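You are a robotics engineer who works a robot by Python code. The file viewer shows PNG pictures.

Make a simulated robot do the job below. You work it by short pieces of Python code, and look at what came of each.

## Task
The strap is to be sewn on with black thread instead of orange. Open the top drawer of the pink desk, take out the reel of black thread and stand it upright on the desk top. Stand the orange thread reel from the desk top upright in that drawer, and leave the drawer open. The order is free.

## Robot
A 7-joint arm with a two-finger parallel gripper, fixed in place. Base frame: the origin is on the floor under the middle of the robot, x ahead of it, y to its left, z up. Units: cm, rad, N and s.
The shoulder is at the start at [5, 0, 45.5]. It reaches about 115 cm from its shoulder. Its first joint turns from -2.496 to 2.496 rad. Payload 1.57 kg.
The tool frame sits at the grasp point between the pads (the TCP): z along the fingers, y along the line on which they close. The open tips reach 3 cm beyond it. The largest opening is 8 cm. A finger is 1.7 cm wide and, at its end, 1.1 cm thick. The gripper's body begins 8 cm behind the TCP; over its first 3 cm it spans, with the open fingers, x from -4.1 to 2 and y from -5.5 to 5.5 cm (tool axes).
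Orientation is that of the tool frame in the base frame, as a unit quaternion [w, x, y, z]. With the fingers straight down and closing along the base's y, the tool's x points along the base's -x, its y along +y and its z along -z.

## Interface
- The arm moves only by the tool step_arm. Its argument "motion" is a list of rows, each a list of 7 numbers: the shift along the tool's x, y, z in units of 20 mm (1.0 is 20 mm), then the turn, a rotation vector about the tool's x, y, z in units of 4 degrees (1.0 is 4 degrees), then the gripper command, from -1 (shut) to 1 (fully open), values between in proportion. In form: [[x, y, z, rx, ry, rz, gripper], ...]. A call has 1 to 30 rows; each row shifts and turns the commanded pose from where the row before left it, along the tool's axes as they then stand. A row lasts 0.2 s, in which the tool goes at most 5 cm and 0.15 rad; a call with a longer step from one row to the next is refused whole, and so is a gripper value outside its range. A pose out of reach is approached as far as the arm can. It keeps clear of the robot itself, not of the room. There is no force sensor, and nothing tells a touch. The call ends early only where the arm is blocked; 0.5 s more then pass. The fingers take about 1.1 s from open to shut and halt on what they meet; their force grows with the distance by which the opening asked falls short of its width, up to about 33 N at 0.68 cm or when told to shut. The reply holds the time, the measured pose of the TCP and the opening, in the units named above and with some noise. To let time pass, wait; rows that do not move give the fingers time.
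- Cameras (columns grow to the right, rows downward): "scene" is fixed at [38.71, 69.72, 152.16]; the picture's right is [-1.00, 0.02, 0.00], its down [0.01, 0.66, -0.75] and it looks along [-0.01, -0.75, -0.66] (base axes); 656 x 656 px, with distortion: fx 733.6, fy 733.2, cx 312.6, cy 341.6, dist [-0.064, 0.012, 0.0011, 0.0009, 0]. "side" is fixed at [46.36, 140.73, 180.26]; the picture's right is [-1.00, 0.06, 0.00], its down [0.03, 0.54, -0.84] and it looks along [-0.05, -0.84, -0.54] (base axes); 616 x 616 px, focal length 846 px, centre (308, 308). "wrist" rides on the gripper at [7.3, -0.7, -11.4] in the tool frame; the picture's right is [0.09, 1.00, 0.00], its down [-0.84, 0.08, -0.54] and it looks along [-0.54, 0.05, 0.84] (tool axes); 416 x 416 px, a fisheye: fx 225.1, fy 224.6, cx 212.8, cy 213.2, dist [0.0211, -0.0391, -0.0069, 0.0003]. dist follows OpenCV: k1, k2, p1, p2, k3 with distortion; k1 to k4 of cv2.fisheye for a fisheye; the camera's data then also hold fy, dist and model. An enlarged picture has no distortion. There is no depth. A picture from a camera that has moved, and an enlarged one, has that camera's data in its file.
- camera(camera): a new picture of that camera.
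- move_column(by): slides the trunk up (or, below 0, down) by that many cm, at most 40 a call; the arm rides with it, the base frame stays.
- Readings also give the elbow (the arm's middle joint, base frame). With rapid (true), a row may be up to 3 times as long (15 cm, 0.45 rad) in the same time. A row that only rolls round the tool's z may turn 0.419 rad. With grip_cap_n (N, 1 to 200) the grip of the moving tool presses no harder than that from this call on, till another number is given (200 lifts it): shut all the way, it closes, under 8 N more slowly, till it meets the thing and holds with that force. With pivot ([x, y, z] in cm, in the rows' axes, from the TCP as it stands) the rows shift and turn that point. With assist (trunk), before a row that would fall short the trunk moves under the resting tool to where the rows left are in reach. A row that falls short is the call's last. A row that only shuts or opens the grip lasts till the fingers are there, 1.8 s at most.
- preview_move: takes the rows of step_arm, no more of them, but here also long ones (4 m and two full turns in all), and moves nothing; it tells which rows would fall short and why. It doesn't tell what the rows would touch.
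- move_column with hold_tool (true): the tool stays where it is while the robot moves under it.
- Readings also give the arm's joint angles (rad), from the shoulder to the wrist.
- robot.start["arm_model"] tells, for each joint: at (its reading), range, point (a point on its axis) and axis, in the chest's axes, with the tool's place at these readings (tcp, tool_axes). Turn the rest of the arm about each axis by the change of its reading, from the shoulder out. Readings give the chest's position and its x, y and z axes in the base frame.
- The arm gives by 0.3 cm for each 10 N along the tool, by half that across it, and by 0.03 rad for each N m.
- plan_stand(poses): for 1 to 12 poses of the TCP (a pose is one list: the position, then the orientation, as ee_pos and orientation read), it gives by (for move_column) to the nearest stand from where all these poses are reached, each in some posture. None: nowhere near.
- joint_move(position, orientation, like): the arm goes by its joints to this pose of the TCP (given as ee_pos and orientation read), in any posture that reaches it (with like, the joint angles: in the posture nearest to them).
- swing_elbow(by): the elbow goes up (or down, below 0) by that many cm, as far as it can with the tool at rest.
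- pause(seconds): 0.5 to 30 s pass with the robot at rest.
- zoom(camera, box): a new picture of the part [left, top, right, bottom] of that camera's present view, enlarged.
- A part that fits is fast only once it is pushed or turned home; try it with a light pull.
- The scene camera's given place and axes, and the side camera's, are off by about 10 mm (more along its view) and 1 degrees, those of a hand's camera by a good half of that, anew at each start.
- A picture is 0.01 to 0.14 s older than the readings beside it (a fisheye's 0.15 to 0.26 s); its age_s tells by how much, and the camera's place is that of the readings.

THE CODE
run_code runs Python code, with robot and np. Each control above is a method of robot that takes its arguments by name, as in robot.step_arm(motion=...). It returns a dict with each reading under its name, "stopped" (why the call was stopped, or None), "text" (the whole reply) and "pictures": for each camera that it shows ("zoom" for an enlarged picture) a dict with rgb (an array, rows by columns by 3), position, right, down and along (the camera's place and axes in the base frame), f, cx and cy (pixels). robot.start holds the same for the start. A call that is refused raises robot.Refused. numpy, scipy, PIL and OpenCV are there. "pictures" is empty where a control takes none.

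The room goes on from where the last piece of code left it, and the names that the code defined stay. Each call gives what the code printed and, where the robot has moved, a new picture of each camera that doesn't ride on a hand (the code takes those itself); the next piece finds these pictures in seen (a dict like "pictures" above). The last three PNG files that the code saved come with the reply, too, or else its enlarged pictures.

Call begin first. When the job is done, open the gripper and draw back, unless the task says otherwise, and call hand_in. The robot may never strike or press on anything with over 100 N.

Request:
begin()

```text
The code runs in /workdir/runs/start0.
time: 0.0
ee_pos: [38.75, 7.99, 73.69]
orientation: [0.001, 0.0, 1.0, 0.0]
opening: 8.0
joint angles: [-0.276, -0.028, 0.033, 0.412, -0.065, 0.527, 0.281]
elbow: [16.23, 1.4, 104.67]
trunk travel left (down, up): [-17.5, 3.5]
chest position: [-0.08, 0.14, 54.05]
chest axes: [[1.0, 0.0, -0.0004], [0.0, 1.0, -0.0012], [0.0004, 0.0012, 1.0]]
at 0 s; pictures: scene, side
```

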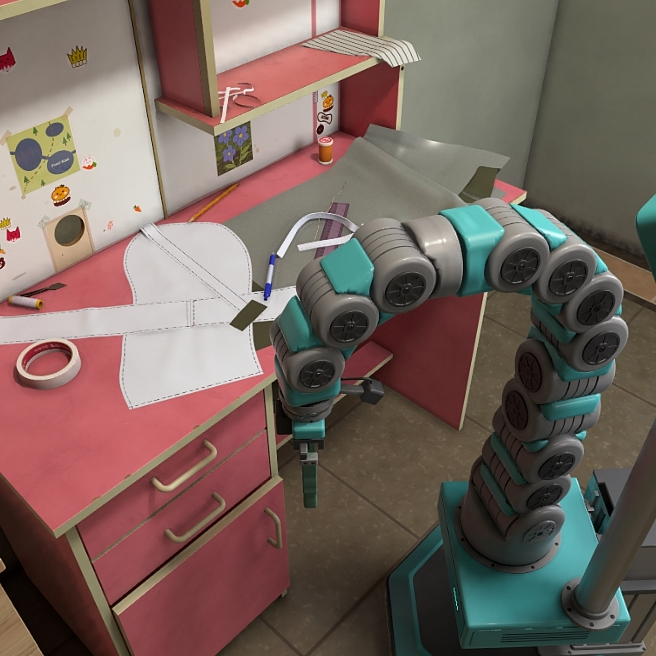

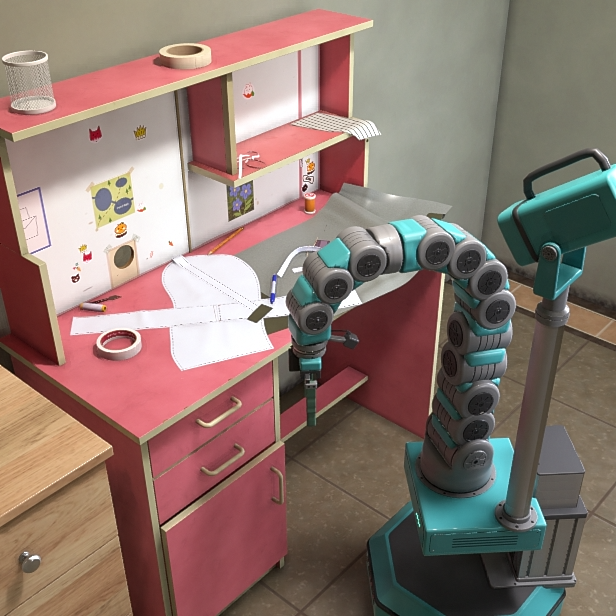

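```python
import json
def show(d,ind=0):
    for k,v in d.items():
        if isinstance(v,dict):
            print(' '*ind+k+':'); show(v,ind+2)
        elif isinstance(v,np.ndarray) and v.size>30:
            print(' '*ind+k, v.shape)
        else: print(' '*ind+k, v)
show(robot.start)
print([m for m in dir(robot) if not m.startswith('_')])
r=robot.camera(camera='wrist')
show(r)
from PIL import Image
Image.fromarray(r['pictures']['wrist']['rgb']).resize((832,832),Image.LANCZOS).save('w.png')
```

```text
stopped None
text time: 0.0
ee_pos: [38.75, 7.99, 73.69]
orientation: [0.001, 0.0, 1.0, 0.0]
opening: 8.0
joint angles: [-0.276, -0.028, 0.033, 0.412, -0.065, 0.527, 0.281]
elbow: [16.23, 1.4, 104.67]
trunk travel left (down, up): [-17.5, 3.5]
chest position: [-0.08, 0.14, 54.05]
chest axes: [[1.0, 0.0, -0.0004], [0.0, 1.0, -0.0012], [0.0004, 0.0012, 1.0]]
time 0.0
ee_pos [38.75, 7.99, 73.69]
orientation [0.001, 0.0, 1.0, 0.0]
opening 8.0
joint angles [-0.276, -0.028, 0.033, 0.412, -0.065, 0.527, 0.281]
elbow [16.23, 1.4, 104.67]
trunk travel left (down, up) [-17.5, 3.5]
chest position [-0.08, 0.14, 54.05]
chest axes [[1.0, 0.0, -0.0004], [0.0, 1.0, -0.0012], [0.0004, 0.0012, 1.0]]
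pictures:
  scene:
    position [ 38.71  69.72 152.16]
    right [-0.9998  0.0182  0.    ]
    down [ 0.0121  0.6648 -0.7469]
    along [-0.0136 -0.7468 -0.6649]
    f 733.6
    cx 312.6
    cy 341.6
    fy 733.2
    dist [-0.064   0.012   0.0011  0.0009  0.    ]
    model radial
    age_s 0.049
    rgb (656, 656, 3)
  wrist:
    position [31.47  7.31 85.3 ]
    right [-0.0915  0.9958 -0.0024]
    down [0.8374 0.0784 0.5409]
    along [ 0.5388  0.0475 -0.841 ]
    f 225.1
    cx 212.8
    cy 213.2
    fy 224.6
    dist [ 0.0211 -0.0391 -0.0069  0.0003]
    model fisheye
    age_s 0.244
    rgb (416, 416, 3)
  side:
    position [ 46.36 140.73 180.26]
    right [-0.9984  0.0573  0.    ]
    down [ 0.0311  0.5423 -0.8396]
    along [-0.0481 -0.8382 -0.5432]
    f 846.2
    cx 308.0
    cy 308.0
    age_s 0.038
    rgb (616, 616, 3)
arm_model:
  at [-0.27524, -0.0288, 0.03246, 0.41207, -0.06458, 0.52657, 0.28047]
  range [[-2.46091, 2.46091], [-0.41888, 0.64577], [-0.62832, 0.62832], [-0.29671, 0.64577], [-2.86234, 2.86234], [-0.68068, 0.68068], [-3.00197, 3.00197]]
  point [[4.98, -0.05, -8.47], [4.37, -0.25, 14.41], [3.24, -0.83, 28.74], [16.2, 1.39, 50.96], [23.11, 3.38, 51.04], [38.68, 7.87, 41.33], [38.68, 7.88, 35.33]]
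  axis [[0.0004, 0.0012, -1.0], [-0.8155, 2.887, 0.003], [1.9174, 0.5414, 0.174], [-1.1067, 3.8349, 0.2623], [0.9609, 0.2766, 0.0101], [-0.8299, 2.8829, 0.003], [0.0007, 0.0012, -1.0]]
  slides [False, False, False, False, False, False, False]
  tcp [38.69, 7.9, 19.83]
  tool_axes [[-1.0, 0.0002, -0.0007], [0.0002, 1.0, 0.0012], [0.0007, 0.0012, -1.0]]
['Refused', 'start']
stopped None
text taken
taken 
pictures:
  wrist:
    position [31.47  7.31 85.3 ]
    right [-0.0915  0.9958 -0.0024]
    down [0.8374 0.0784 0.5409]
    along [ 0.5388  0.0475 -0.841 ]
    f 225.1
    cx 212.8
    cy 213.2
    fy 224.6
    dist [ 0.0211 -0.0391 -0.0069  0.0003]
    model fisheye
    age_s 0.244
    rgb (416, 416, 3)
at 0 s; pictures: w.png
```

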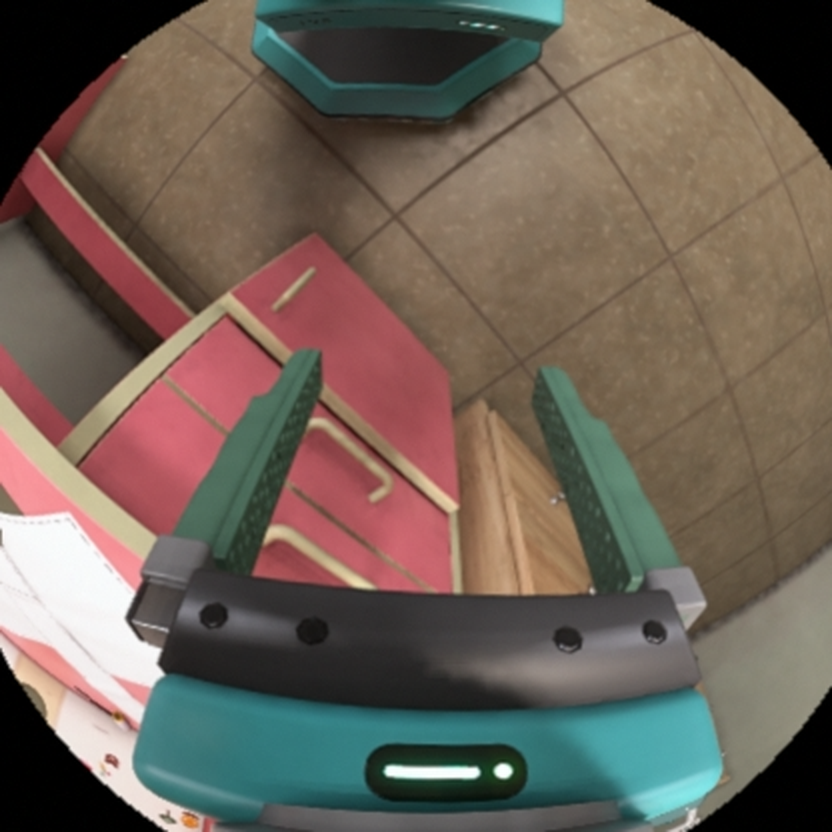

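```python
import cv2, os
from scipy.spatial.transform import Rotation as Rot
P0=robot.start['pictures']
Z={}
def zoom(cam,box,name):
    r=robot.zoom(camera=cam,box=box)
    p=r['pictures']['zoom']
    Z[name]=p
    Image.fromarray(p['rgb']).save(name+'.png')
    print(name,{k:(v if k!='rgb' else v.shape) for k,v in p.items()})
    return p
zoom('scene',[40,360,310,630],'z1')
zoom('side',[120,340,320,540],'z2')
zoom('scene',[270,90,400,220],'z3')
```

```text
z1 {'position': array([ 38.71,  69.72, 152.16]), 'right': array([-0.9998,  0.0182,  0.    ]), 'down': array([ 0.0121,  0.6648, -0.7469]), 'along': array([-0.0136, -0.7468, -0.6649]), 'f': 1748.4, 'cx': 662.2, 'cy': -43.9, 'age_s': 0.049, 'rgb': (656, 656, 3)}
z2 {'position': array([ 46.36, 140.73, 180.26]), 'right': array([-0.9984,  0.0573,  0.    ]), 'down': array([ 0.0311,  0.5423, -0.8396]), 'along': array([-0.0481, -0.8382, -0.5432]), 'f': 2606.4, 'cx': 579.0, 'cy': -98.6, 'age_s': 0.038, 'rgb': (616, 616, 3)}
z3 {'position': array([ 38.71,  69.72, 152.16]), 'right': array([-0.9998,  0.0182,  0.    ]), 'down': array([ 0.0121,  0.6648, -0.7469]), 'along': array([-0.0136, -0.7468, -0.6649]), 'f': 3641.0, 'cx': 216.2, 'cy': 1261.3, 'age_s': 0.049, 'rgb': (656, 656, 3)}
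at 0 s; pictures: z1.png, z2.png, z3.png
```

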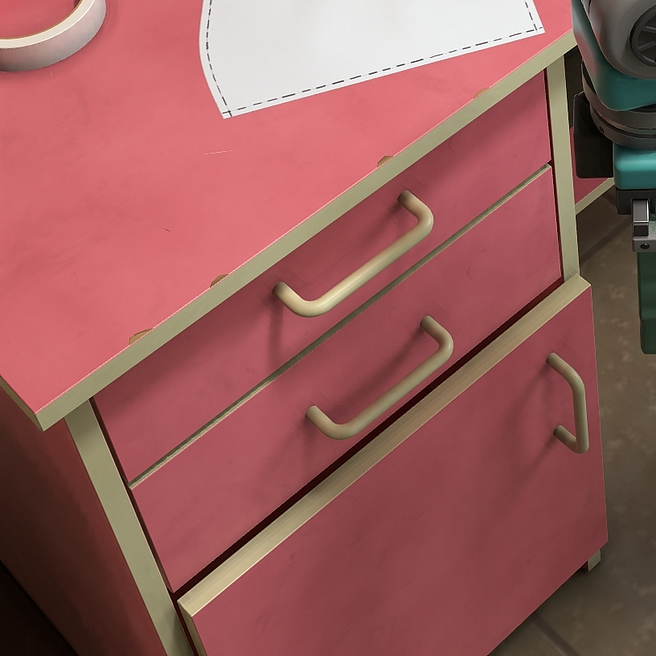

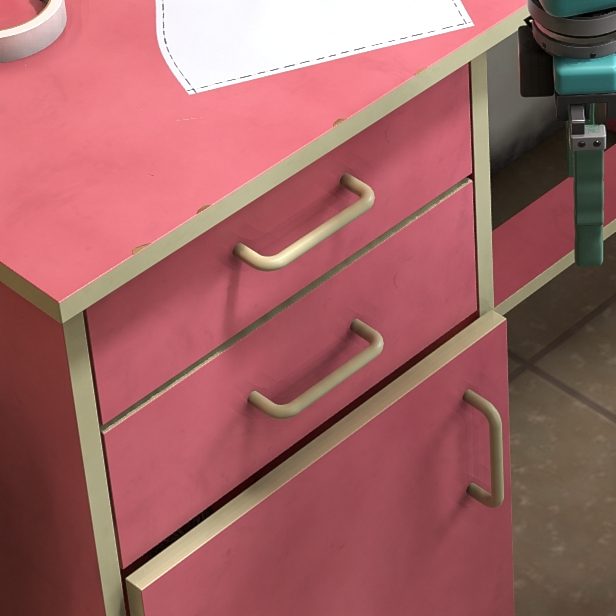

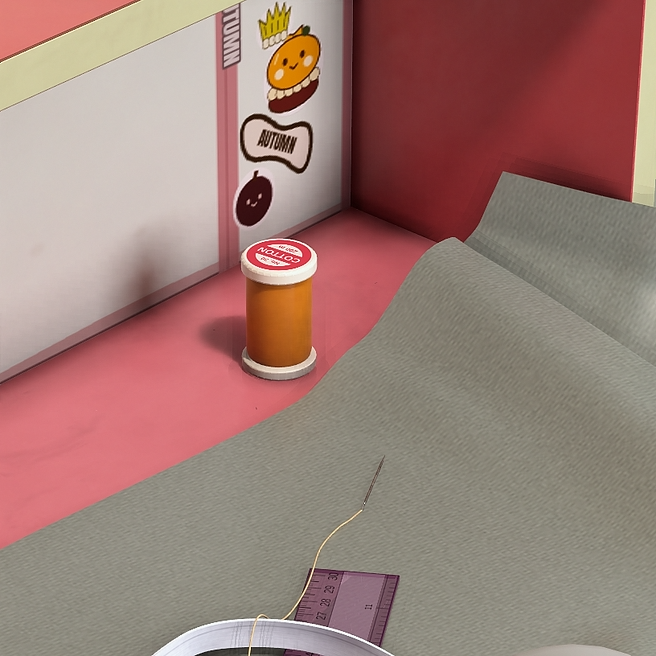

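```python
def ray(p,u,v):
    f=p['f']; fy=p.get('fy',f)
    model=p.get('model',None)
    K=np.array([[f,0,p['cx']],[0,fy,p['cy']],[0,0,1.]])
    if model=='fisheye':
        xd=(u-p['cx'])/f; yd=(v-p['cy'])/fy
        td=np.hypot(xd,yd); k=p['dist']; t=td
        for _ in range(30):
            g=t*(1+k[0]*t**2+k[1]*t**4+k[2]*t**6+k[3]*t**8)-td
            dg=1+3*k[0]*t**2+5*k[1]*t**4+7*k[2]*t**6+9*k[3]*t**8
            t-=g/dg
        d=np.array([np.sin(t)*xd/max(td,1e-9),np.sin(t)*yd/max(td,1e-9),np.cos(t)])
    elif model=='radial':
        x=cv2.undistortPoints(np.array([[[u,v]]],float),K,np.array(p['dist'],float))[0,0]
        d=np.array([x[0],x[1],1.])
    else:
        d=np.array([(u-p['cx'])/f,(v-p['cy'])/fy,1.])
    R=np.array([p['right'],p['down'],p['along']]).T
    d=R@d
    return np.array(p['position'],float), d/np.linalg.norm(d)
def proj(p,X):
    R=np.array([p['right'],p['down'],p['along']])
    c=R@(np.array(X,float)-np.array(p['position']))
    f=p['f']; fy=p.get('fy',f); model=p.get('model',None)
    if model=='fisheye':
        r=np.hypot(c[0],c[1]); t=np.arctan2(r,c[2]); k=p['dist']
        td=t*(1+k[0]*t**2+k[1]*t**4+k[2]*t**6+k[3]*t**8)
        return np.array([p['cx']+f*td*c[0]/r,p['cy']+fy*td*c[1]/r])
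    x,y=c[0]/c[2],c[1]/c[2]
    if model=='radial':
        k1,k2,p1,p2,k3=p['dist']; r2=x*x+y*y; s=1+k1*r2+k2*r2*r2+k3*r2**3
        x,y=x*s+2*p1*x*y+p2*(r2+2*x*x), y*s+p1*(r2+2*y*y)+2*p2*x*y
    return np.array([p['cx']+f*x,p['cy']+fy*y])
def tri(obs):
    A=np.zeros((3,3)); b=np.zeros(3); rs=[]
    for p,u,v in obs:
        o,d=ray(p,u,v); M=np.eye(3)-np.outer(d,d); A+=M; b+=M@o; rs.append((o,M))
    X=np.linalg.solve(A,b)
    return X,[round(float(np.linalg.norm(M@(X-o))),2) for o,M in rs]
def onz(p,u,v,z):
    o,d=ray(p,u,v); return o+d*(z-o[2])/d[2]
np.set_printoptions(precision=2,suppress=True)
W0=r['pictures']['wrist']
z1,z2,z3=Z['z1'],Z['z2'],Z['z3']
print('desk corner',tri([(z1,36,416),(z2,60,303)]))
print('paper corner L',tri([(z1,223,118),(z2,190,94)]))
print('paper corner R',tri([(z1,545,32),(z2,473,25),(W0,71/2,513/2)]))
print('handle1 L',tri([(z1,281,291),(z2,241,250)]))
print('handle1 R',tri([(z1,405,198),(z2,347,180)]))
print('handle2 L',tri([(z1,313,413),(z2,255,398),(W0,374/2,498/2)]))
print('handle2 R',tri([(z1,427,323),(z2,358,326)]))
print('gap R',tri([(z1,551,164),(z2,472,179),(W0,165/2,378/2)]))
print('door top R',tri([(z1,591,285),(z2,506,319),(W0,228/2,293/2)]))
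print('reel',tri([(z3,279,254),(P0['side'],310,194)]))
print('gripper tip', proj(z2,[38.75,12,70.7]),proj(z1,[38.75,12,70.7]))
```

```text
desk corner (array([72.16, 13.96, 69.03]), [0.1, 0.1])
paper corner L (array([65.73, -8.95, 68.18]), [0.3, 0.3])
paper corner R (array([45.12, -9.02, 74.02]), [1.36, 0.75, 0.65])
handle1 L (array([62.21, -1.49, 59.77]), [0.14, 0.14])
handle1 R (array([ 54.97, -10.09,  58.8 ]), [0.17, 0.17])
handle2 L (array([60.96,  4.53, 52.61]), [1.38, 1.1, 0.42])
handle2 R (array([ 54.8 , -10.32,  44.23]), [0.12, 0.12])
gap R (array([ 45.49, -10.86,  59.18]), [1.53, 1.12, 0.54])
door top R (array([ 43.22, -11.34,  44.92]), [1.57, 1.15, 0.65])
reel (array([  31.12, -122.42,   56.78]), [0.85, 0.85])
gripper tip [582.44 242.22] [642.6  360.01]
at 0 s; pictures: none, as the robot has not moved
```

```python
import pickle, time
S={'last':robot.start,'grip':1.0}
def q2R(q): return Rot.from_quat([q[1],q[2],q[3],q[0]]).as_matrix()
def R2q(R):
    q=Rot.from_matrix(R).as_quat(); return [float(q[3]),float(q[0]),float(q[1]),float(q[2])]
def pose():
    l=S['last']; return np.array(l['ee_pos'],float), q2R(l['orientation'])
Rdown=np.diag([-1.,1,-1])
def ori(yaw,pitch=0,roll=0):
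    # yaw: heading (deg) ; pitch: fingers lean forward from straight down; roll about tool z
    return Rot.from_euler('z',yaw,degrees=True).as_matrix()@Rot.from_euler('y',-pitch,degrees=True).as_matrix()@Rdown@Rot.from_euler('z',roll,degrees=True).as_matrix()
def rows_to(wps,step=2.5,rstep=0.1,grip=None,start=None):
    g=S['grip'] if grip is None else grip
    p,R=pose() if start is None else start
    rows=[]
    for (p1,R1) in wps:
        p1=np.array(p1,float)
        if R1 is None: R1=R
        rv=Rot.from_matrix(R.T@R1).as_rotvec()
        n=int(max(1,np.ceil(np.linalg.norm(p1-p)/step-1e-6),np.ceil(np.linalg.norm(rv)/rstep-1e-6)))
        pa,Ra=p,R
        for i in range(1,n+1):
            pb=p+(p1-p)*i/n; Rb=R@Rot.from_rotvec(rv*i/n).as_matrix()
            rows.append([float(x) for x in list(Ra.T@(pb-pa)/2)+list(np.degrees(rv/n)/4)+[g]])
            pa,Ra=pb,Rb
        p,R=p1,R1
    return rows
def brief(r):
    print('t',r.get('time'),'pos',r.get('ee_pos'),'q',r.get('orientation'),'open',r.get('opening'),'J',r.get('joint angles'),'elb',r.get('elbow'),'trunk',r.get('trunk travel left (down, up)'),'STOP' if r.get('stopped') else '',r.get('stopped') or '')
def upd(r):
    if 'ee_pos' in r: S['last']=r
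    brief(r); return r
def go(wps,step=2.5,rstep=0.1,grip=None,**kw):
    if grip is not None: S['grip']=grip
    rows=rows_to(wps,step,rstep)
    for i in range(0,len(rows),30):
        r=robot.step_arm(motion=rows[i:i+30],**kw); upd(r)
        if r['stopped']: print(r['text']); break
    p,R=pose(); 
    Rt=[w[1] for w in wps if w[1] is not None]
    print('  err',p-np.array(wps[-1][0]), (np.degrees(Rot.from_matrix(R.T@Rt[-1]).as_rotvec()) if Rt else ''))
    return r
def prev(wps,start=None):
    rows=rows_to(wps,step=4.5,rstep=0.14,start=start)
    if len(rows)>30: rows=rows_to(wps,step=10,rstep=0.3,start=start)
    r=robot.preview_move(motion=rows); print(len(rows),'rows:',r['text']); return r
WP={}
def snap(name,scale=2):
    r=robot.camera(camera='wrist'); p=r['pictures']['wrist']; p['tcp']=pose(); WP[name]=p
    Image.fromarray(p['rgb']).resize((416*scale,416*scale),Image.LANCZOS).save(name+'.png')
    return p
W0['tcp']=pose(); WP['w0']=W0
prev([([38,10,86],ori(-49,20))])
prev([([38,10,86],ori(-49,20)),([45,20,80],ori(-49,45))])
```

```text
7 rows: every row is in reach
11 rows: every row is in reach
at 0 s; pictures: scene, side
```

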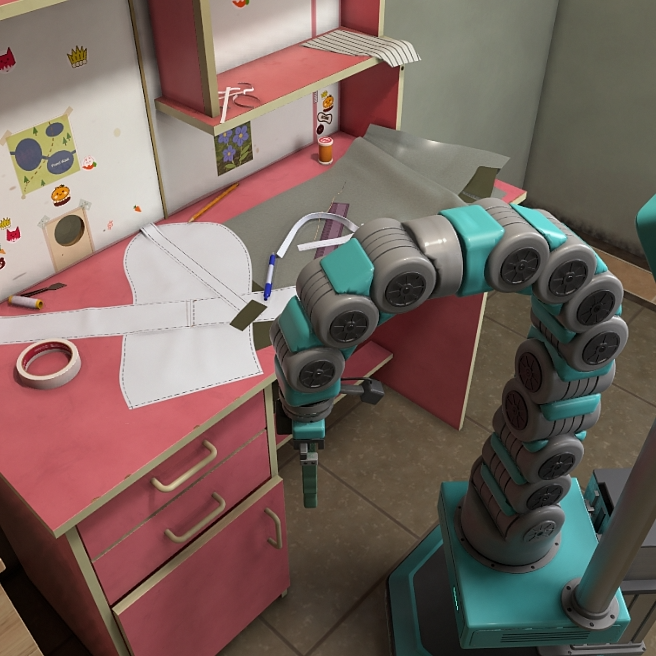

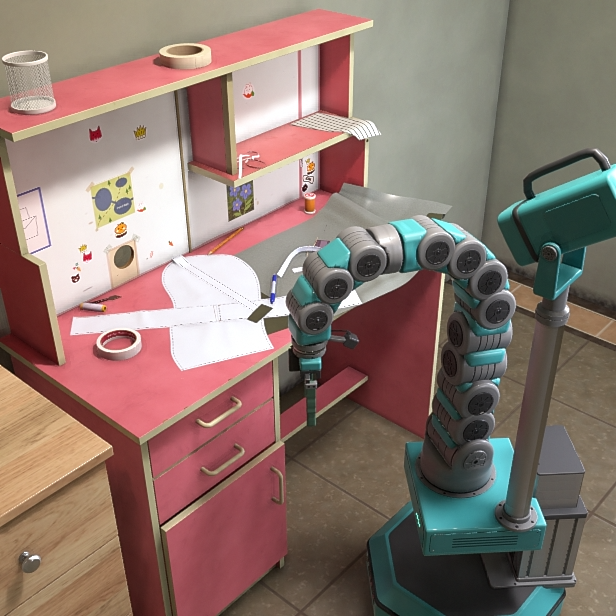

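```python
go([([38,10,86],ori(-49,20))])
robot.pause(seconds=0.5); snap('w1')
go([([50,20,86],ori(-49,20))])
upd(robot.pause(seconds=0.5)); snap('w2')
```

```text
t 3.1 pos [37.97, 9.96, 86.18] q [0.156, 0.408, 0.897, -0.072] open 8.0 J [-0.29, -0.037, -0.143, 0.311, -0.024, 0.621, 1.124] elb [9.35, 9.33, 107.07] trunk [-17.5, 3.5]  
  err [-0.03 -0.04  0.18] [-0.08 -0.22  0.1 ]
t 5.7 pos [50.34, 19.96, 85.79] q [0.156, 0.41, 0.896, -0.071] open 8.0 J [-0.063, 0.105, -0.251, 0.138, 0.19, 0.689, 1.23] elb [23.81, 16.2, 103.95] trunk [-18.3, 2.7]  
  err [ 0.34 -0.04 -0.21] [-0.02 -0.26 -0.17]
t 6.2 pos [50.25, 19.86, 85.81] q [0.158, 0.409, 0.896, -0.072] open 8.0 J [-0.063, 0.103, -0.253, 0.14, 0.19, 0.688, 1.23] elb [23.54, 16.65, 103.79] trunk [-18.3, 2.7]
at 6 s; pictures: scene, side, w1.png, w2.png
```

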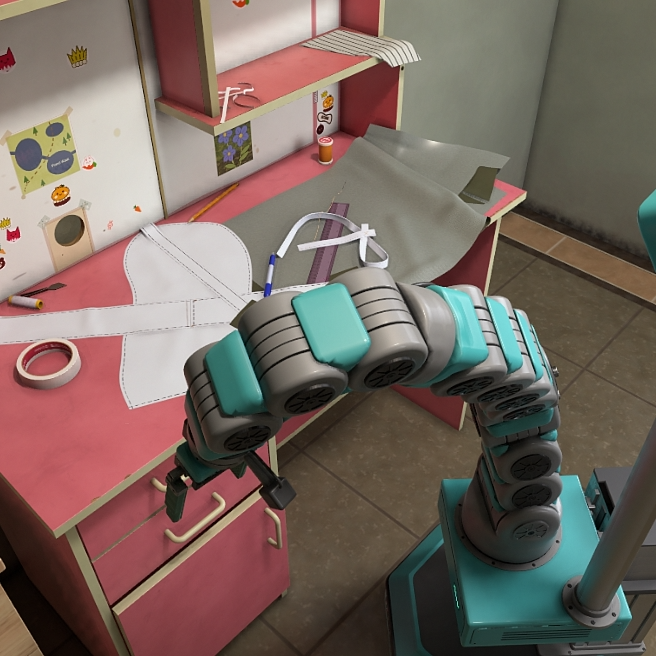

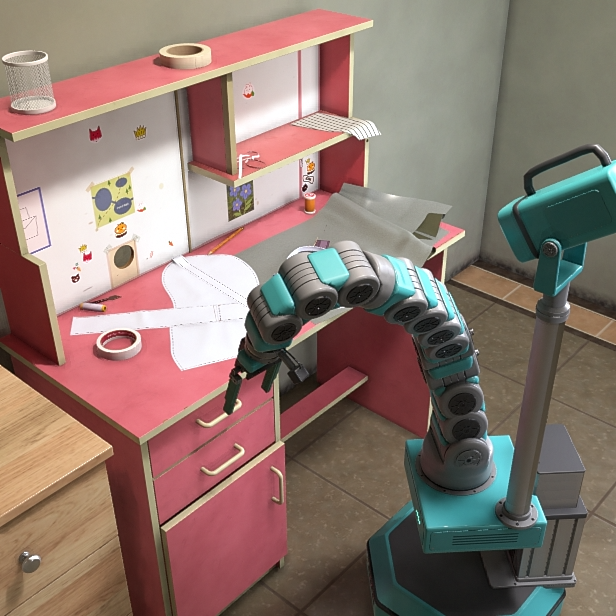

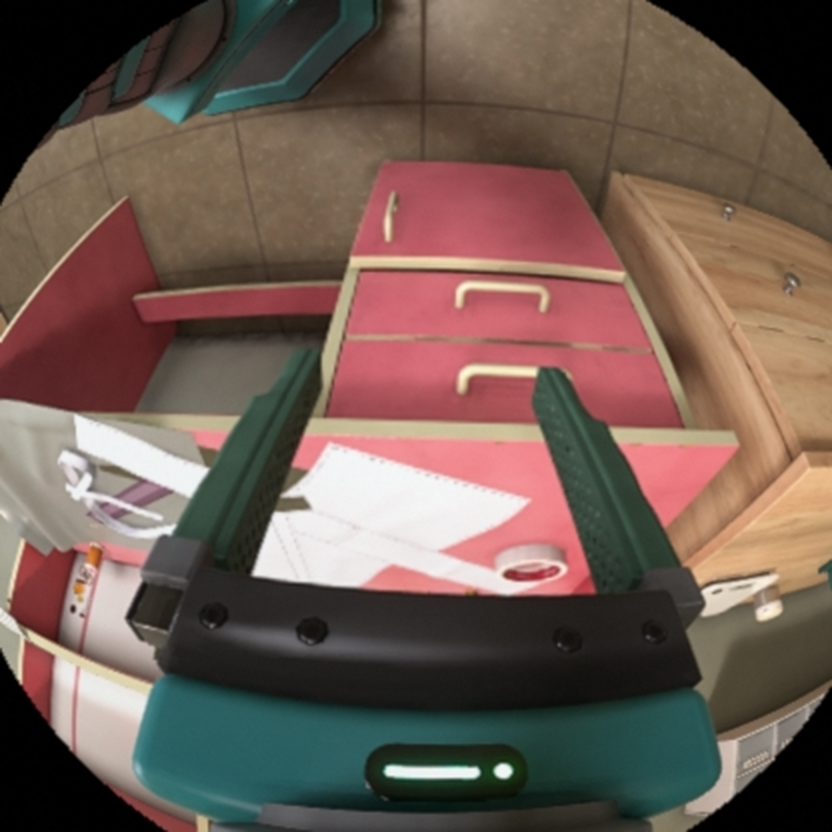

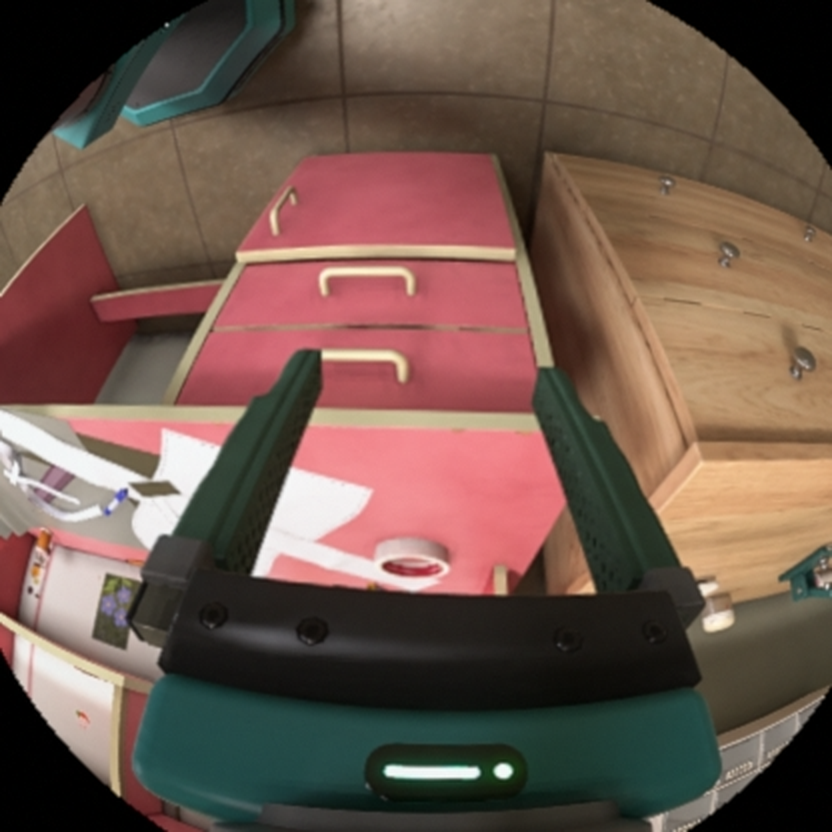

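```python
prev([([35,-10,90],ori(-49,30)),([25,-35,90],ori(-70,35))])
go([([35,-10,90],ori(-49,30))])
upd(robot.pause(seconds=0.5)); snap('w3')
go([([25,-35,90],ori(-70,35))])
upd(robot.pause(seconds=0.5)); snap('w4')
```

```text
14 rows: every row is in reach
t 8.8 pos [42.99, 5.74, 88.01] q [0.196, 0.404, 0.889, -0.088] open 8.0 J [-0.147, -0.024, -0.157, 0.302, -0.051, 0.59, 1.0] elb [12.2, 9.92, 107.25] trunk [-18.3, 2.7] STOP stopped in row 9: the arm was blocked (arm near the robot's body); the commanded pose is now the measured one
time: 8.8
ee_pos: [42.99, 5.74, 88.01]
orientation: [0.196, 0.404, 0.889, -0.088]
opening: 8.0
joint angles: [-0.147, -0.024, -0.157, 0.302, -0.051, 0.59, 1.0]
elbow: [12.2, 9.92, 107.25]
joints allow a turn about the tool's z of: [0.0, -4.363]
trunk travel left (down, up): [-18.3, 2.7]
chest position: [-0.03, 0.04, 54.72]
chest axes: [[1.0, 0.0, -0.0003], [0.0, 1.0, -0.0015], [0.0003, 0.0015, 1.0]]
stopped in row 9: the arm was blocked (arm near the robot's body); the commanded pose is now the measured one
  err [ 7.99 15.74 -1.99] [ 0.16 -5.18  0.08]
t 9.3 pos [42.95, 5.77, 88.05] q [0.196, 0.404, 0.889, -0.088] open 8.0 J [-0.148, -0.024, -0.157, 0.302, -0.049, 0.59, 1.002] elb [12.2, 9.92, 107.25] trunk [-18.3, 2.7]  
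t 14.0 pos [24.75, -34.95, 89.97] q [0.248, 0.549, 0.781, -0.169] open 8.0 J [0.457, -0.112, 0.188, 0.37, -0.777, 0.503, 0.661] elb [-0.11, -8.3, 106.04] trunk [-17.5, 3.5]  
  err [-0.25  0.05 -0.03] [ 0.36 -0.1  -0.32]
t 14.5 pos [24.73, -34.95, 89.97] q [0.248, 0.549, 0.781, -0.169] open 8.0 J [0.457, -0.112, 0.188, 0.37, -0.777, 0.503, 0.66] elb [0.07, -8.03, 106.06] trunk [-17.5, 3.5]
at 15 s; pictures: scene, side, w3.png, w4.png
```

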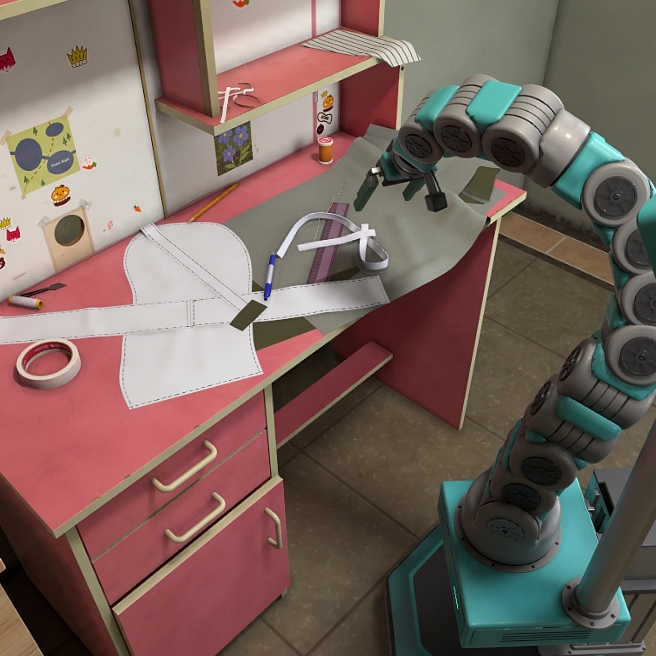

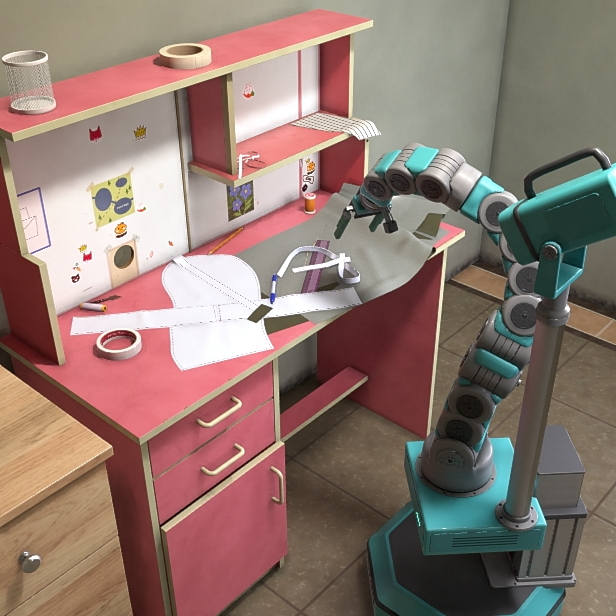

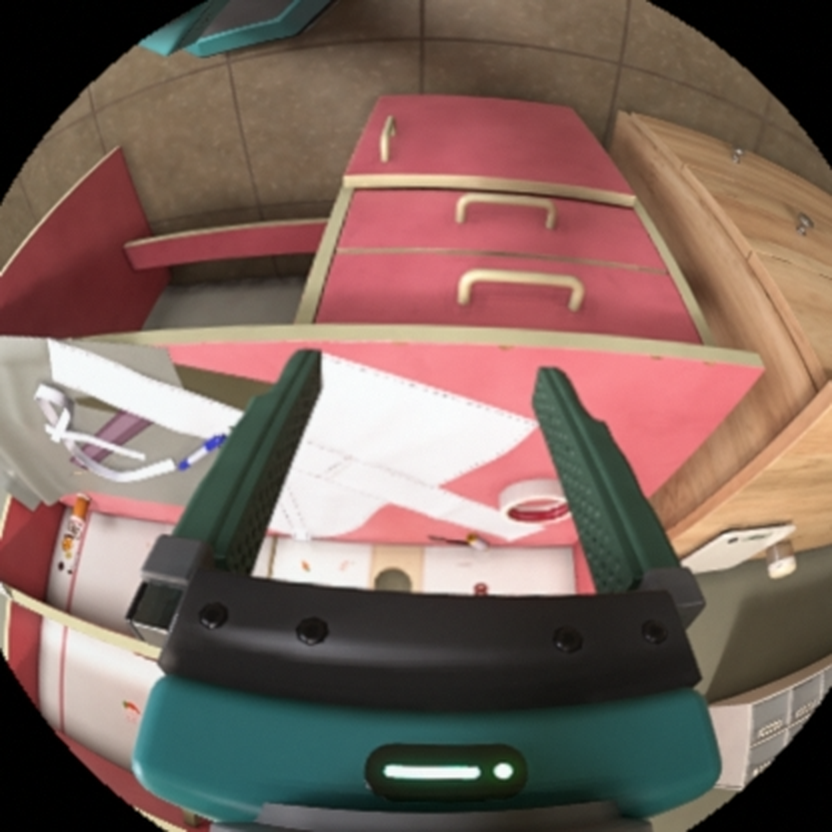

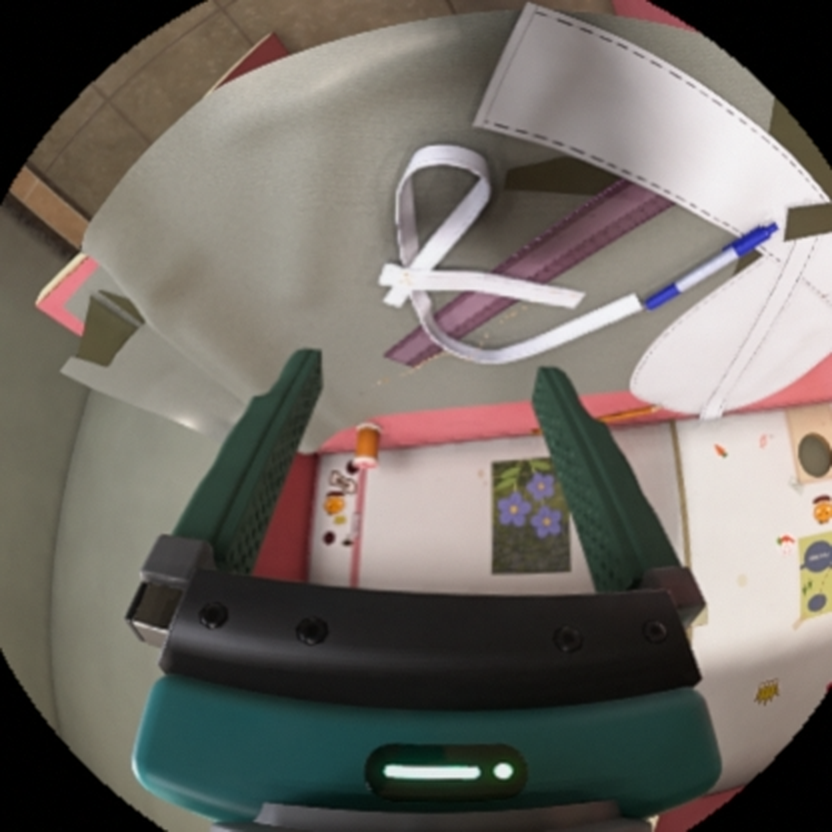

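```python
class Stop(Exception): pass
def go(wps,step=2.5,rstep=0.1,grip=None,**kw):
    if grip is not None: S['grip']=grip
    rows=rows_to(wps,step,rstep)
    for i in range(0,len(rows),30):
        r=robot.step_arm(motion=rows[i:i+30],**kw); upd(r)
        if r['stopped']: print(r['text']); raise Stop(r['stopped'])
    p,R=pose(); 
    Rt=[w[1] for w in wps if w[1] is not None]
    print('  err',p-np.array(wps[-1][0]), (np.degrees(Rot.from_matrix(R.T@Rt[-1]).as_rotvec()) if Rt else ''))
    return r
def zoom(cam,box,name,scale=1):
    r=robot.zoom(camera=cam,box=box)
    p=r['pictures']['zoom']; p['cam']=cam
    if cam=='wrist': p['tcp']=pose()
    Z[name]=p
    im=Image.fromarray(p['rgb'])
    if cam=='wrist': im=im.resize((im.width*2,im.height*2),Image.LANCZOS)
    im.save(name+'.png')
    return p
p=zoom('wrist',[140,170,300,330],'w4z'); print({k:(v if k!='rgb' else v.shape) for k,v in p.items()})
p=zoom('scene',[200,20,440,260],'z4')
p=zoom('side',[180,80,400,300],'z5')
```

```text
{'position': array([ 19.9 , -23.4 ,  95.11]), 'right': array([ 0.91,  0.41, -0.04]), 'down': array([ 0.19, -0.33,  0.92]), 'along': array([ 0.37, -0.85, -0.38]), 'f': 506.2, 'cx': 187.0, 'cy': 106.1, 'age_s': 0.226, 'rgb': (416, 416, 3), 'cam': 'wrist', 'tcp': (array([ 24.73, -34.95,  89.97]), array([[-0.28,  0.94,  0.2 ],
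       [ 0.77,  0.34, -0.54],
       [-0.57,  0.01, -0.82]]))}
at 15 s; pictures: w4z.png, z4.png, z5.png
```

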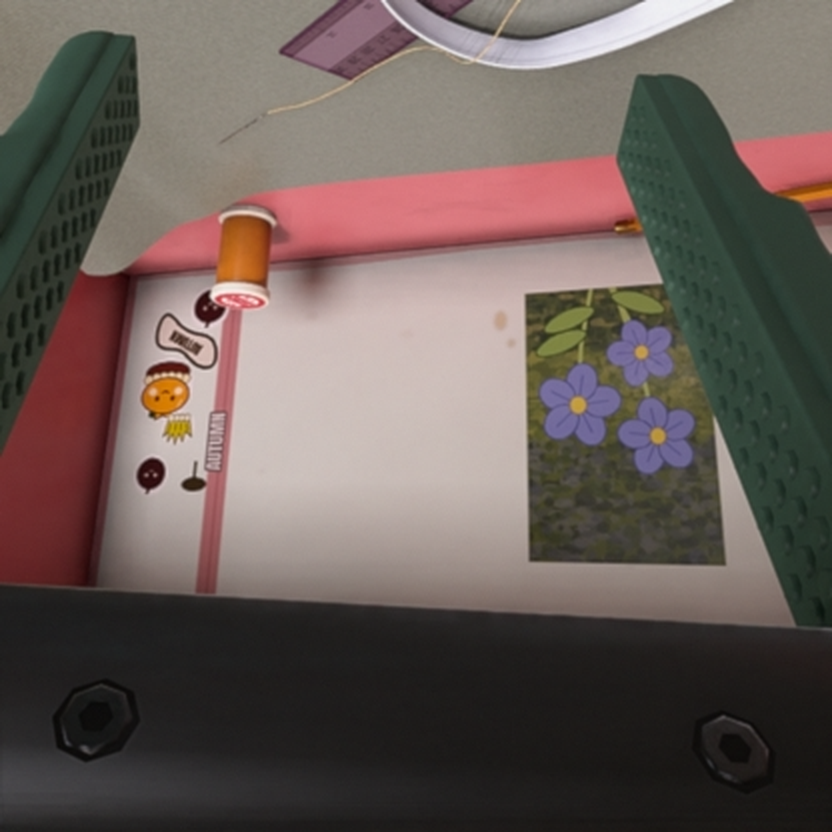

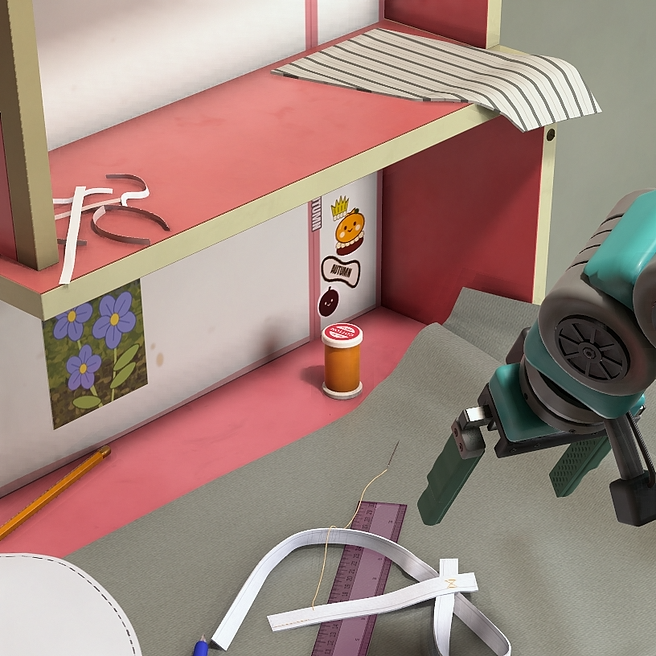

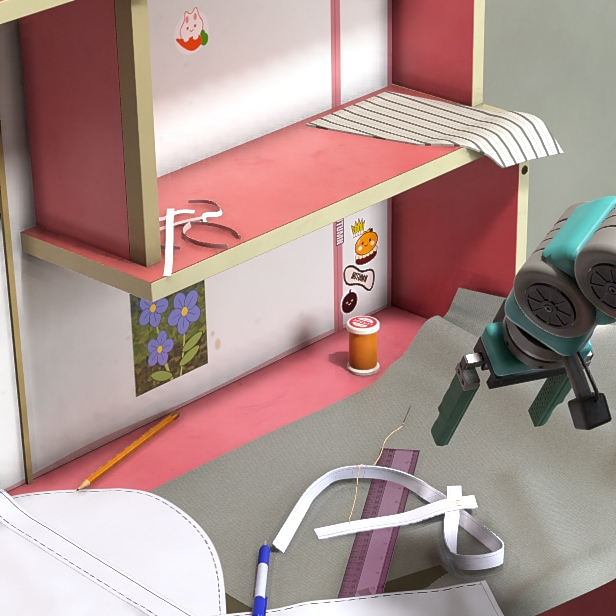

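```python
from scipy.optimize import least_squares
V={}
for k in ['z1','z3','z4']: Z[k]['cam']='scene'
for k in ['z2','z5']: Z[k]['cam']='side'
for k in WP: WP[k]['cam']='wrist'
def view(n): return Z[n] if n in Z else WP[n]
OBS={
'reel':{'w4z':(241,301),'z4':(342,332),'z5':(363,322),'z3':(279,254)},
'fA':{'w4z':(578,405),'z4':(115,319),'z5':(185,312)},
'fB':{'w4z':(641,352),'z4':(83,369),'z5':(160,349)},
'fC':{'w4z':(657,436),'z4':(72,320),'z5':(152,308)},
'ru1':{'w4z':(279,51),'z4':(406,504),'z5':(419,450)},
'ru2':{'w4z':(350,79),'z4':(363,501),'z5':(384,448)},
'pencil':{'w4z':(617,227),'z4':(108,451),'z5':(177,415)},
'needle':{'w4z':(220,143),'z4':(398,441),'z5':(409,405)},
'backc':{'w4z':(131,276),'z4':(381,306),'z5':(391,305)},
'picc':{'w4z':(526,294),'z4':(147,384),'z5':(207,364)},
'deskc':{'z1':(36,416),'z2':(60,303),'w1':(737,446),'w3':(762,367)},
'papL':{'z1':(223,118),'z2':(190,94),'w1':(531,500),'w2':(373,490)},
'papR':{'z1':(545,32),'z2':(473,25),'w0':(71,513),'w1':(329,443),'w2':(163,428)},
'h1L':{'z1':(281,291),'z2':(241,250),'w2':(403,378),'w3':(576,305)},
'h1R':{'z1':(405,198),'z2':(347,180),'w1':(463,390),'w3':(464,299)},
'h2L':{'z1':(313,413),'z2':(255,398),'w0':(374,498),'w1':(544,308),'w2':(410,292),'w3':(550,226)},
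'h2R':{'z1':(427,323),'z2':(358,326),'w1':(460,304),'w2':(324,292),'w3':(461,219)},
'gapR':{'z1':(551,164),'z2':(472,179),'w0':(165,378),'w1':(344,338),'w2':(213,328),'w3':(336,249)},
'gapL':{'z1':(129,487),'z2':(103,431),'w1':(652,351),'w2':(527,331),'w3':(667,272)},
'doorTR':{'z1':(591,285),'z2':(506,319),'w1':(351,257),'w2':(237,252),'w3':(344,177)},
'doorBR':{'z1':(607,540),'w0':(315,233),'w1':(384,161),'w2':(307,156),'w3':(379,96)},
'tipP':{'z4':(429,520),'z5':(440,442)},
'tipM':{'z4':(563,492),'z5':(537,422)},
'c1':{'w4z':(135,37)},'c2':{'w4z':(140,125)},'c3':{'w4z':(637,75)},'c4':{'w4z':(617,158)},
}
pt,Rt=Z['w4z']['tcp']
KNOWN={'tipP':(pt+Rt@[0,4.5,3],0.3),'tipM':(pt+Rt@[0,-4.5,3],0.3),
 'c1':(pt+Rt@[.75,-4,3],0.15),'c2':(pt+Rt@[-.75,-4,3],0.15),'c3':(pt+Rt@[.75,4,3],0.15),'c4':(pt+Rt@[-.75,4,3],0.15)}
CAL={'scene':np.zeros(6),'side':np.zeros(6),'wrist':np.zeros(6)}
def corr(p,cal=None,extra=None):
    cal=CAL if cal is None else cal
    c=cal[p['cam']]; q=dict(p)
    dR=Rot.from_rotvec(np.radians(c[3:])).as_matrix(); dp=c[:3]
    if p['cam']=='wrist':
        R=p['tcp'][1]; dR=R@dR@R.T; dp=R@dp
    if extra is not None:
        dR=Rot.from_rotvec(np.radians(extra[3:])).as_matrix()@dR; dp=dp+extra[:3]
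    q['position']=np.array(p['position'])+dp
    for k in ['right','down','along']: q[k]=dR@np.array(p[k])
    return q
def sc(n): return 2. if view(n)['cam']=='wrist' else 1.
def T(obs):
    return tri([(corr(view(n)),u/sc(n),v/sc(n)) for n,(u,v) in obs.items()])
PTS={}
def bundle():
    names=list(OBS)
    wv=sorted({n for k in names for n in OBS[k] if view(n)['cam']=='wrist'})
    X0=[KNOWN[k][0] if k in KNOWN else T(OBS[k])[0] for k in names]
    x0=np.concatenate([CAL['scene'],CAL['side'],CAL['wrist'],np.zeros(6*len(wv))]+X0)
    o=18+6*len(wv)
    def res(x,verbose=False):
        cal={'scene':x[0:6],'side':x[6:12],'wrist':x[12:18]}
        out=list(x[0:12]/0.8)+list(x[12:18]/0.45)
        ex={n:x[18+6*i:24+6*i] for i,n in enumerate(wv)}
        for n in wv: out+=list(ex[n][:3]/0.08)+list(ex[n][3:]/0.12)
        cs={}
        for i,k in enumerate(names):
            X=x[o+3*i:o+3+3*i]
            if k in KNOWN: out+=list((X-KNOWN[k][0])/KNOWN[k][1])
            e=[]
            for n,(u,v) in OBS[k].items():
                if n not in cs: cs[n]=corr(view(n),cal,ex.get(n))
                d=proj(cs[n],X)*sc(n)-[u,v]; out+=list(d/1.5); e.append((n,round(float(np.linalg.norm(d)),1)))
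            if verbose: print(k,X,e); PTS[k]=X.copy()
        return np.array(out)
    s=least_squares(res,x0,loss='soft_l1')
    res(s.x,True)
    CAL.update({'scene':s.x[0:6],'side':s.x[6:12],'wrist':s.x[12:18]}); print(CAL)
bundle()
```

```text
reel [ 33.76 -75.26  79.51] [('w4z', 0.3), ('z4', 0.3), ('z5', 0.5), ('z3', 0.4)]
fA [ 51.24 -68.79  84.2 ] [('w4z', 0.2), ('z4', 0.6), ('z5', 0.5)]
fB [ 53.76 -66.41  81.42] [('w4z', 0.2), ('z4', 0.4), ('z5', 0.7)]
fC [ 54.18 -65.99  85.88] [('w4z', 0.7), ('z4', 3.2), ('z5', 1.0)]
ru1 [ 29.54 -57.6   74.22] [('w4z', 0.7), ('z4', 0.9), ('z5', 0.7)]
ru2 [ 32.8  -57.89  74.47] [('w4z', 0.0), ('z4', 0.1), ('z5', 0.1)]
pencil [ 52.44 -66.21  74.47] [('w4z', 0.4), ('z4', 0.4), ('z5', 0.2)]
needle [ 29.69 -66.88  74.35] [('w4z', 0.1), ('z4', 0.4), ('z5', 0.5)]
backc [ 29.88 -89.64  74.61] [('w4z', 0.0), ('z4', 0.3), ('z5', 0.4)]
picc [ 49.35 -70.86  77.65] [('w4z', 0.4), ('z4', 0.0), ('z5', 0.8)]
deskc [71.56 17.74 73.75] [('z1', 1.2), ('z2', 1.2), ('w1', 0.5), ('w3', 0.7)]
papL [64.99 -2.76 74.14] [('z1', 0.6), ('z2', 0.5), ('w1', 0.8), ('w2', 0.2)]
papR [45.56 -9.66 74.03] [('z1', 0.9), ('z2', 0.5), ('w0', 0.6), ('w1', 0.4), ('w2', 0.4)]
h1L [61.74  4.38 66.24] [('z1', 0.2), ('z2', 0.4), ('w2', 1.6), ('w3', 0.9)]
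h1R [54.79 -2.83 66.11] [('z1', 0.2), ('z2', 0.3), ('w1', 0.2), ('w3', 0.0)]
h2L [61.84  4.11 52.57] [('z1', 0.2), ('z2', 0.3), ('w0', 0.2), ('w1', 1.4), ('w2', 1.2), ('w3', 0.6)]
h2R [54.76 -2.88 52.62] [('z1', 0.5), ('z2', 0.8), ('w1', 0.2), ('w2', 1.6), ('w3', 0.7)]
gapR [ 46.07 -11.89  58.57] [('z1', 1.0), ('z2', 1.0), ('w0', 1.7), ('w1', 2.2), ('w2', 1.3), ('w3', 1.1)]
gapL [71.01 12.82 58.37] [('z1', 0.6), ('z2', 0.2), ('w1', 0.9), ('w2', 0.4), ('w3', 0.8)]
doorTR [ 43.84 -11.76  44.71] [('z1', 0.9), ('z2', 0.1), ('w1', 0.4), ('w2', 1.0), ('w3', 1.2)]
doorBR [ 43.91 -11.93   6.58] [('z1', 0.6), ('w0', 0.4), ('w1', 1.3), ('w2', 2.8), ('w3', 1.2)]
tipP [ 29.69 -34.86  87.12] [('z4', 0.5), ('z5', 0.3)]
tipM [ 21.05 -37.89  87.08] [('z4', 1.1), ('z5', 1.0)]
c1 [ 21.32 -37.34  87.03] [('w4z', 0.1)]
c2 [ 21.77 -38.53  87.96] [('w4z', 0.1)]
c3 [ 28.92 -34.55  87.07] [('w4z', 0.1)]
c4 [ 29.35 -35.74  87.97] [('w4z', 0.1)]
{'scene': array([-0.11,  0.7 ,  0.89,  0.53, -0.82, -0.2 ]), 'side': array([-0.08, -0.13, -0.16, -0.37, -0.39, -0.12]), 'wrist': array([ 0.28, -0.16, -0.61,  0.29, -0.43,  0.57])}
at 15 s; pictures: none, as the robot has not moved
```

```python
O=np.array([58.27,0.78,0]); ang=np.radians(44.8)
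U=np.array([np.cos(ang),np.sin(ang),0]); N=np.array([-np.sin(ang),np.cos(ang),0]); HEAD=44.8-90
def D(X): X=np.array(X)-O; return np.array([X@U,X@N,X[2]])
def B(u,n,z): return O+u*U+n*N+np.array([0,0,z])
for k in PTS: print(k,D(PTS[k]))
def Pz(n,u,v,z): return onz(corr(view(n)),u/sc(n),v/sc(n),z)
for n,uv in [('z1',(365,272)),('z1',(335,296)),('z1',(405,240)),('z2',(320,233)),('w3',(520,277)),('w1',(500,371)),('w2',(360,355))]:
    print('bar',n,D(Pz(n,*uv,66.2)))
for nm,o in {'shelfcorner top':{'z4':(42,293),'z5':(152,283)},'shelfcorner bot':{'z4':(46,318),'z5':(153,301)},'cloth tip':{'z4':(525,131),'z5':(503,167)},'cloth tip2':{'z4':(603,112),'z5':(564,153)},'screw':{'z4':(550,134),'z5':(524,170)}}.items():
    X,e=T(o); print(nm,X,D(X),e)
print('shelf back', D(Pz('z5',22,232,100)))
for hd in [-45,-25]:
  for pit in [90,70,55]:
    for roll in [90,-90]:
        R=ori(hd,pit,roll)
        ps=[list(B(0,n,66.2))+R2q(R) for n in [10,3.5,15,30]]
        r=robot.plan_stand(poses=[[float(x) for x in p] for p in ps]); print(hd,pit,roll,r['text'])
```

```text
reel [-70.97 -36.68  79.51]
fA [-54.01 -44.41  84.2 ]
fB [-50.54 -44.5   81.42]
fC [-49.94 -44.5   85.88]
ru1 [-61.53 -21.18  74.22]
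ru2 [-59.41 -23.68  74.47]
pencil [-51.34 -43.43  74.47]
needle [-67.96 -27.87  74.35]
backc [-83.86 -44.16  74.61]
picc [-56.81 -44.55  77.65]
deskc [21.38  2.67 73.75]
papL [ 2.27 -7.25 74.14]
papR [-16.38   1.55  74.03]
h1L [ 5.    0.11 66.24]
h1R [-5.01 -0.11 66.11]
h2L [ 4.88 -0.15 52.57]
h2R [-5.07 -0.13 52.62]
gapR [-17.58  -0.39  58.57]
gapL [17.52 -0.43 58.37]
doorTR [-19.07   1.27  44.71]
doorBR [-19.14   1.09   6.58]
tipP [-45.39  -5.15  87.12]
tipM [-53.66  -1.21  87.08]
c1 [-53.07  -1.01  87.03]
c2 [-53.6   -2.17  87.96]
c3 [-45.72  -4.39  87.07]
c4 [-46.25  -5.53  87.97]
bar z1 [ 0.53  2.71 66.2 ]
bar z1 [ 2.95  2.8  66.2 ]
bar z1 [-2.78  2.58 66.2 ]
bar z2 [ 0.27  2.77 66.2 ]
bar w3 [-0.6   2.86 66.2 ]
bar w1 [-1.8   2.92 66.2 ]
bar w2 [ 1.11  2.76 66.2 ]
shelfcorner top [ 53.26 -43.34  98.6 ] [-34.64 -27.78  98.6 ] [0.05, 0.05]
shelfcorner bot [ 53.29 -44.1   96.6 ] [-35.16 -28.33  96.6 ] [0.03, 0.03]
cloth tip [ 20.83 -69.09  97.8 ] [-75.8 -23.2  97.8] [0.02, 0.02]
cloth tip2 [ 13.51 -80.06  94.77] [-88.72 -25.82  94.77] [0.03, 0.03]
screw [ 16.34 -88.21  89.92] [-92.45 -33.6   89.92] [0.03, 0.03]
shelf back [-32.55 -41.55 100.  ]
-45 90 90 by: 0.0
-45 90 -90 by: 0.0
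-45 70 90 by: 0.0
-45 70 -90 by: 0.0
-45 55 90 by: 0.0
-45 55 -90 by: None
-25 90 90 by: None
-25 90 -90 by: None
-25 70 90 by: -10.0
-25 70 -90 by: None
-25 55 90 by: 0.0
-25 55 -90 by: None
at 15 s; pictures: scene, side
```

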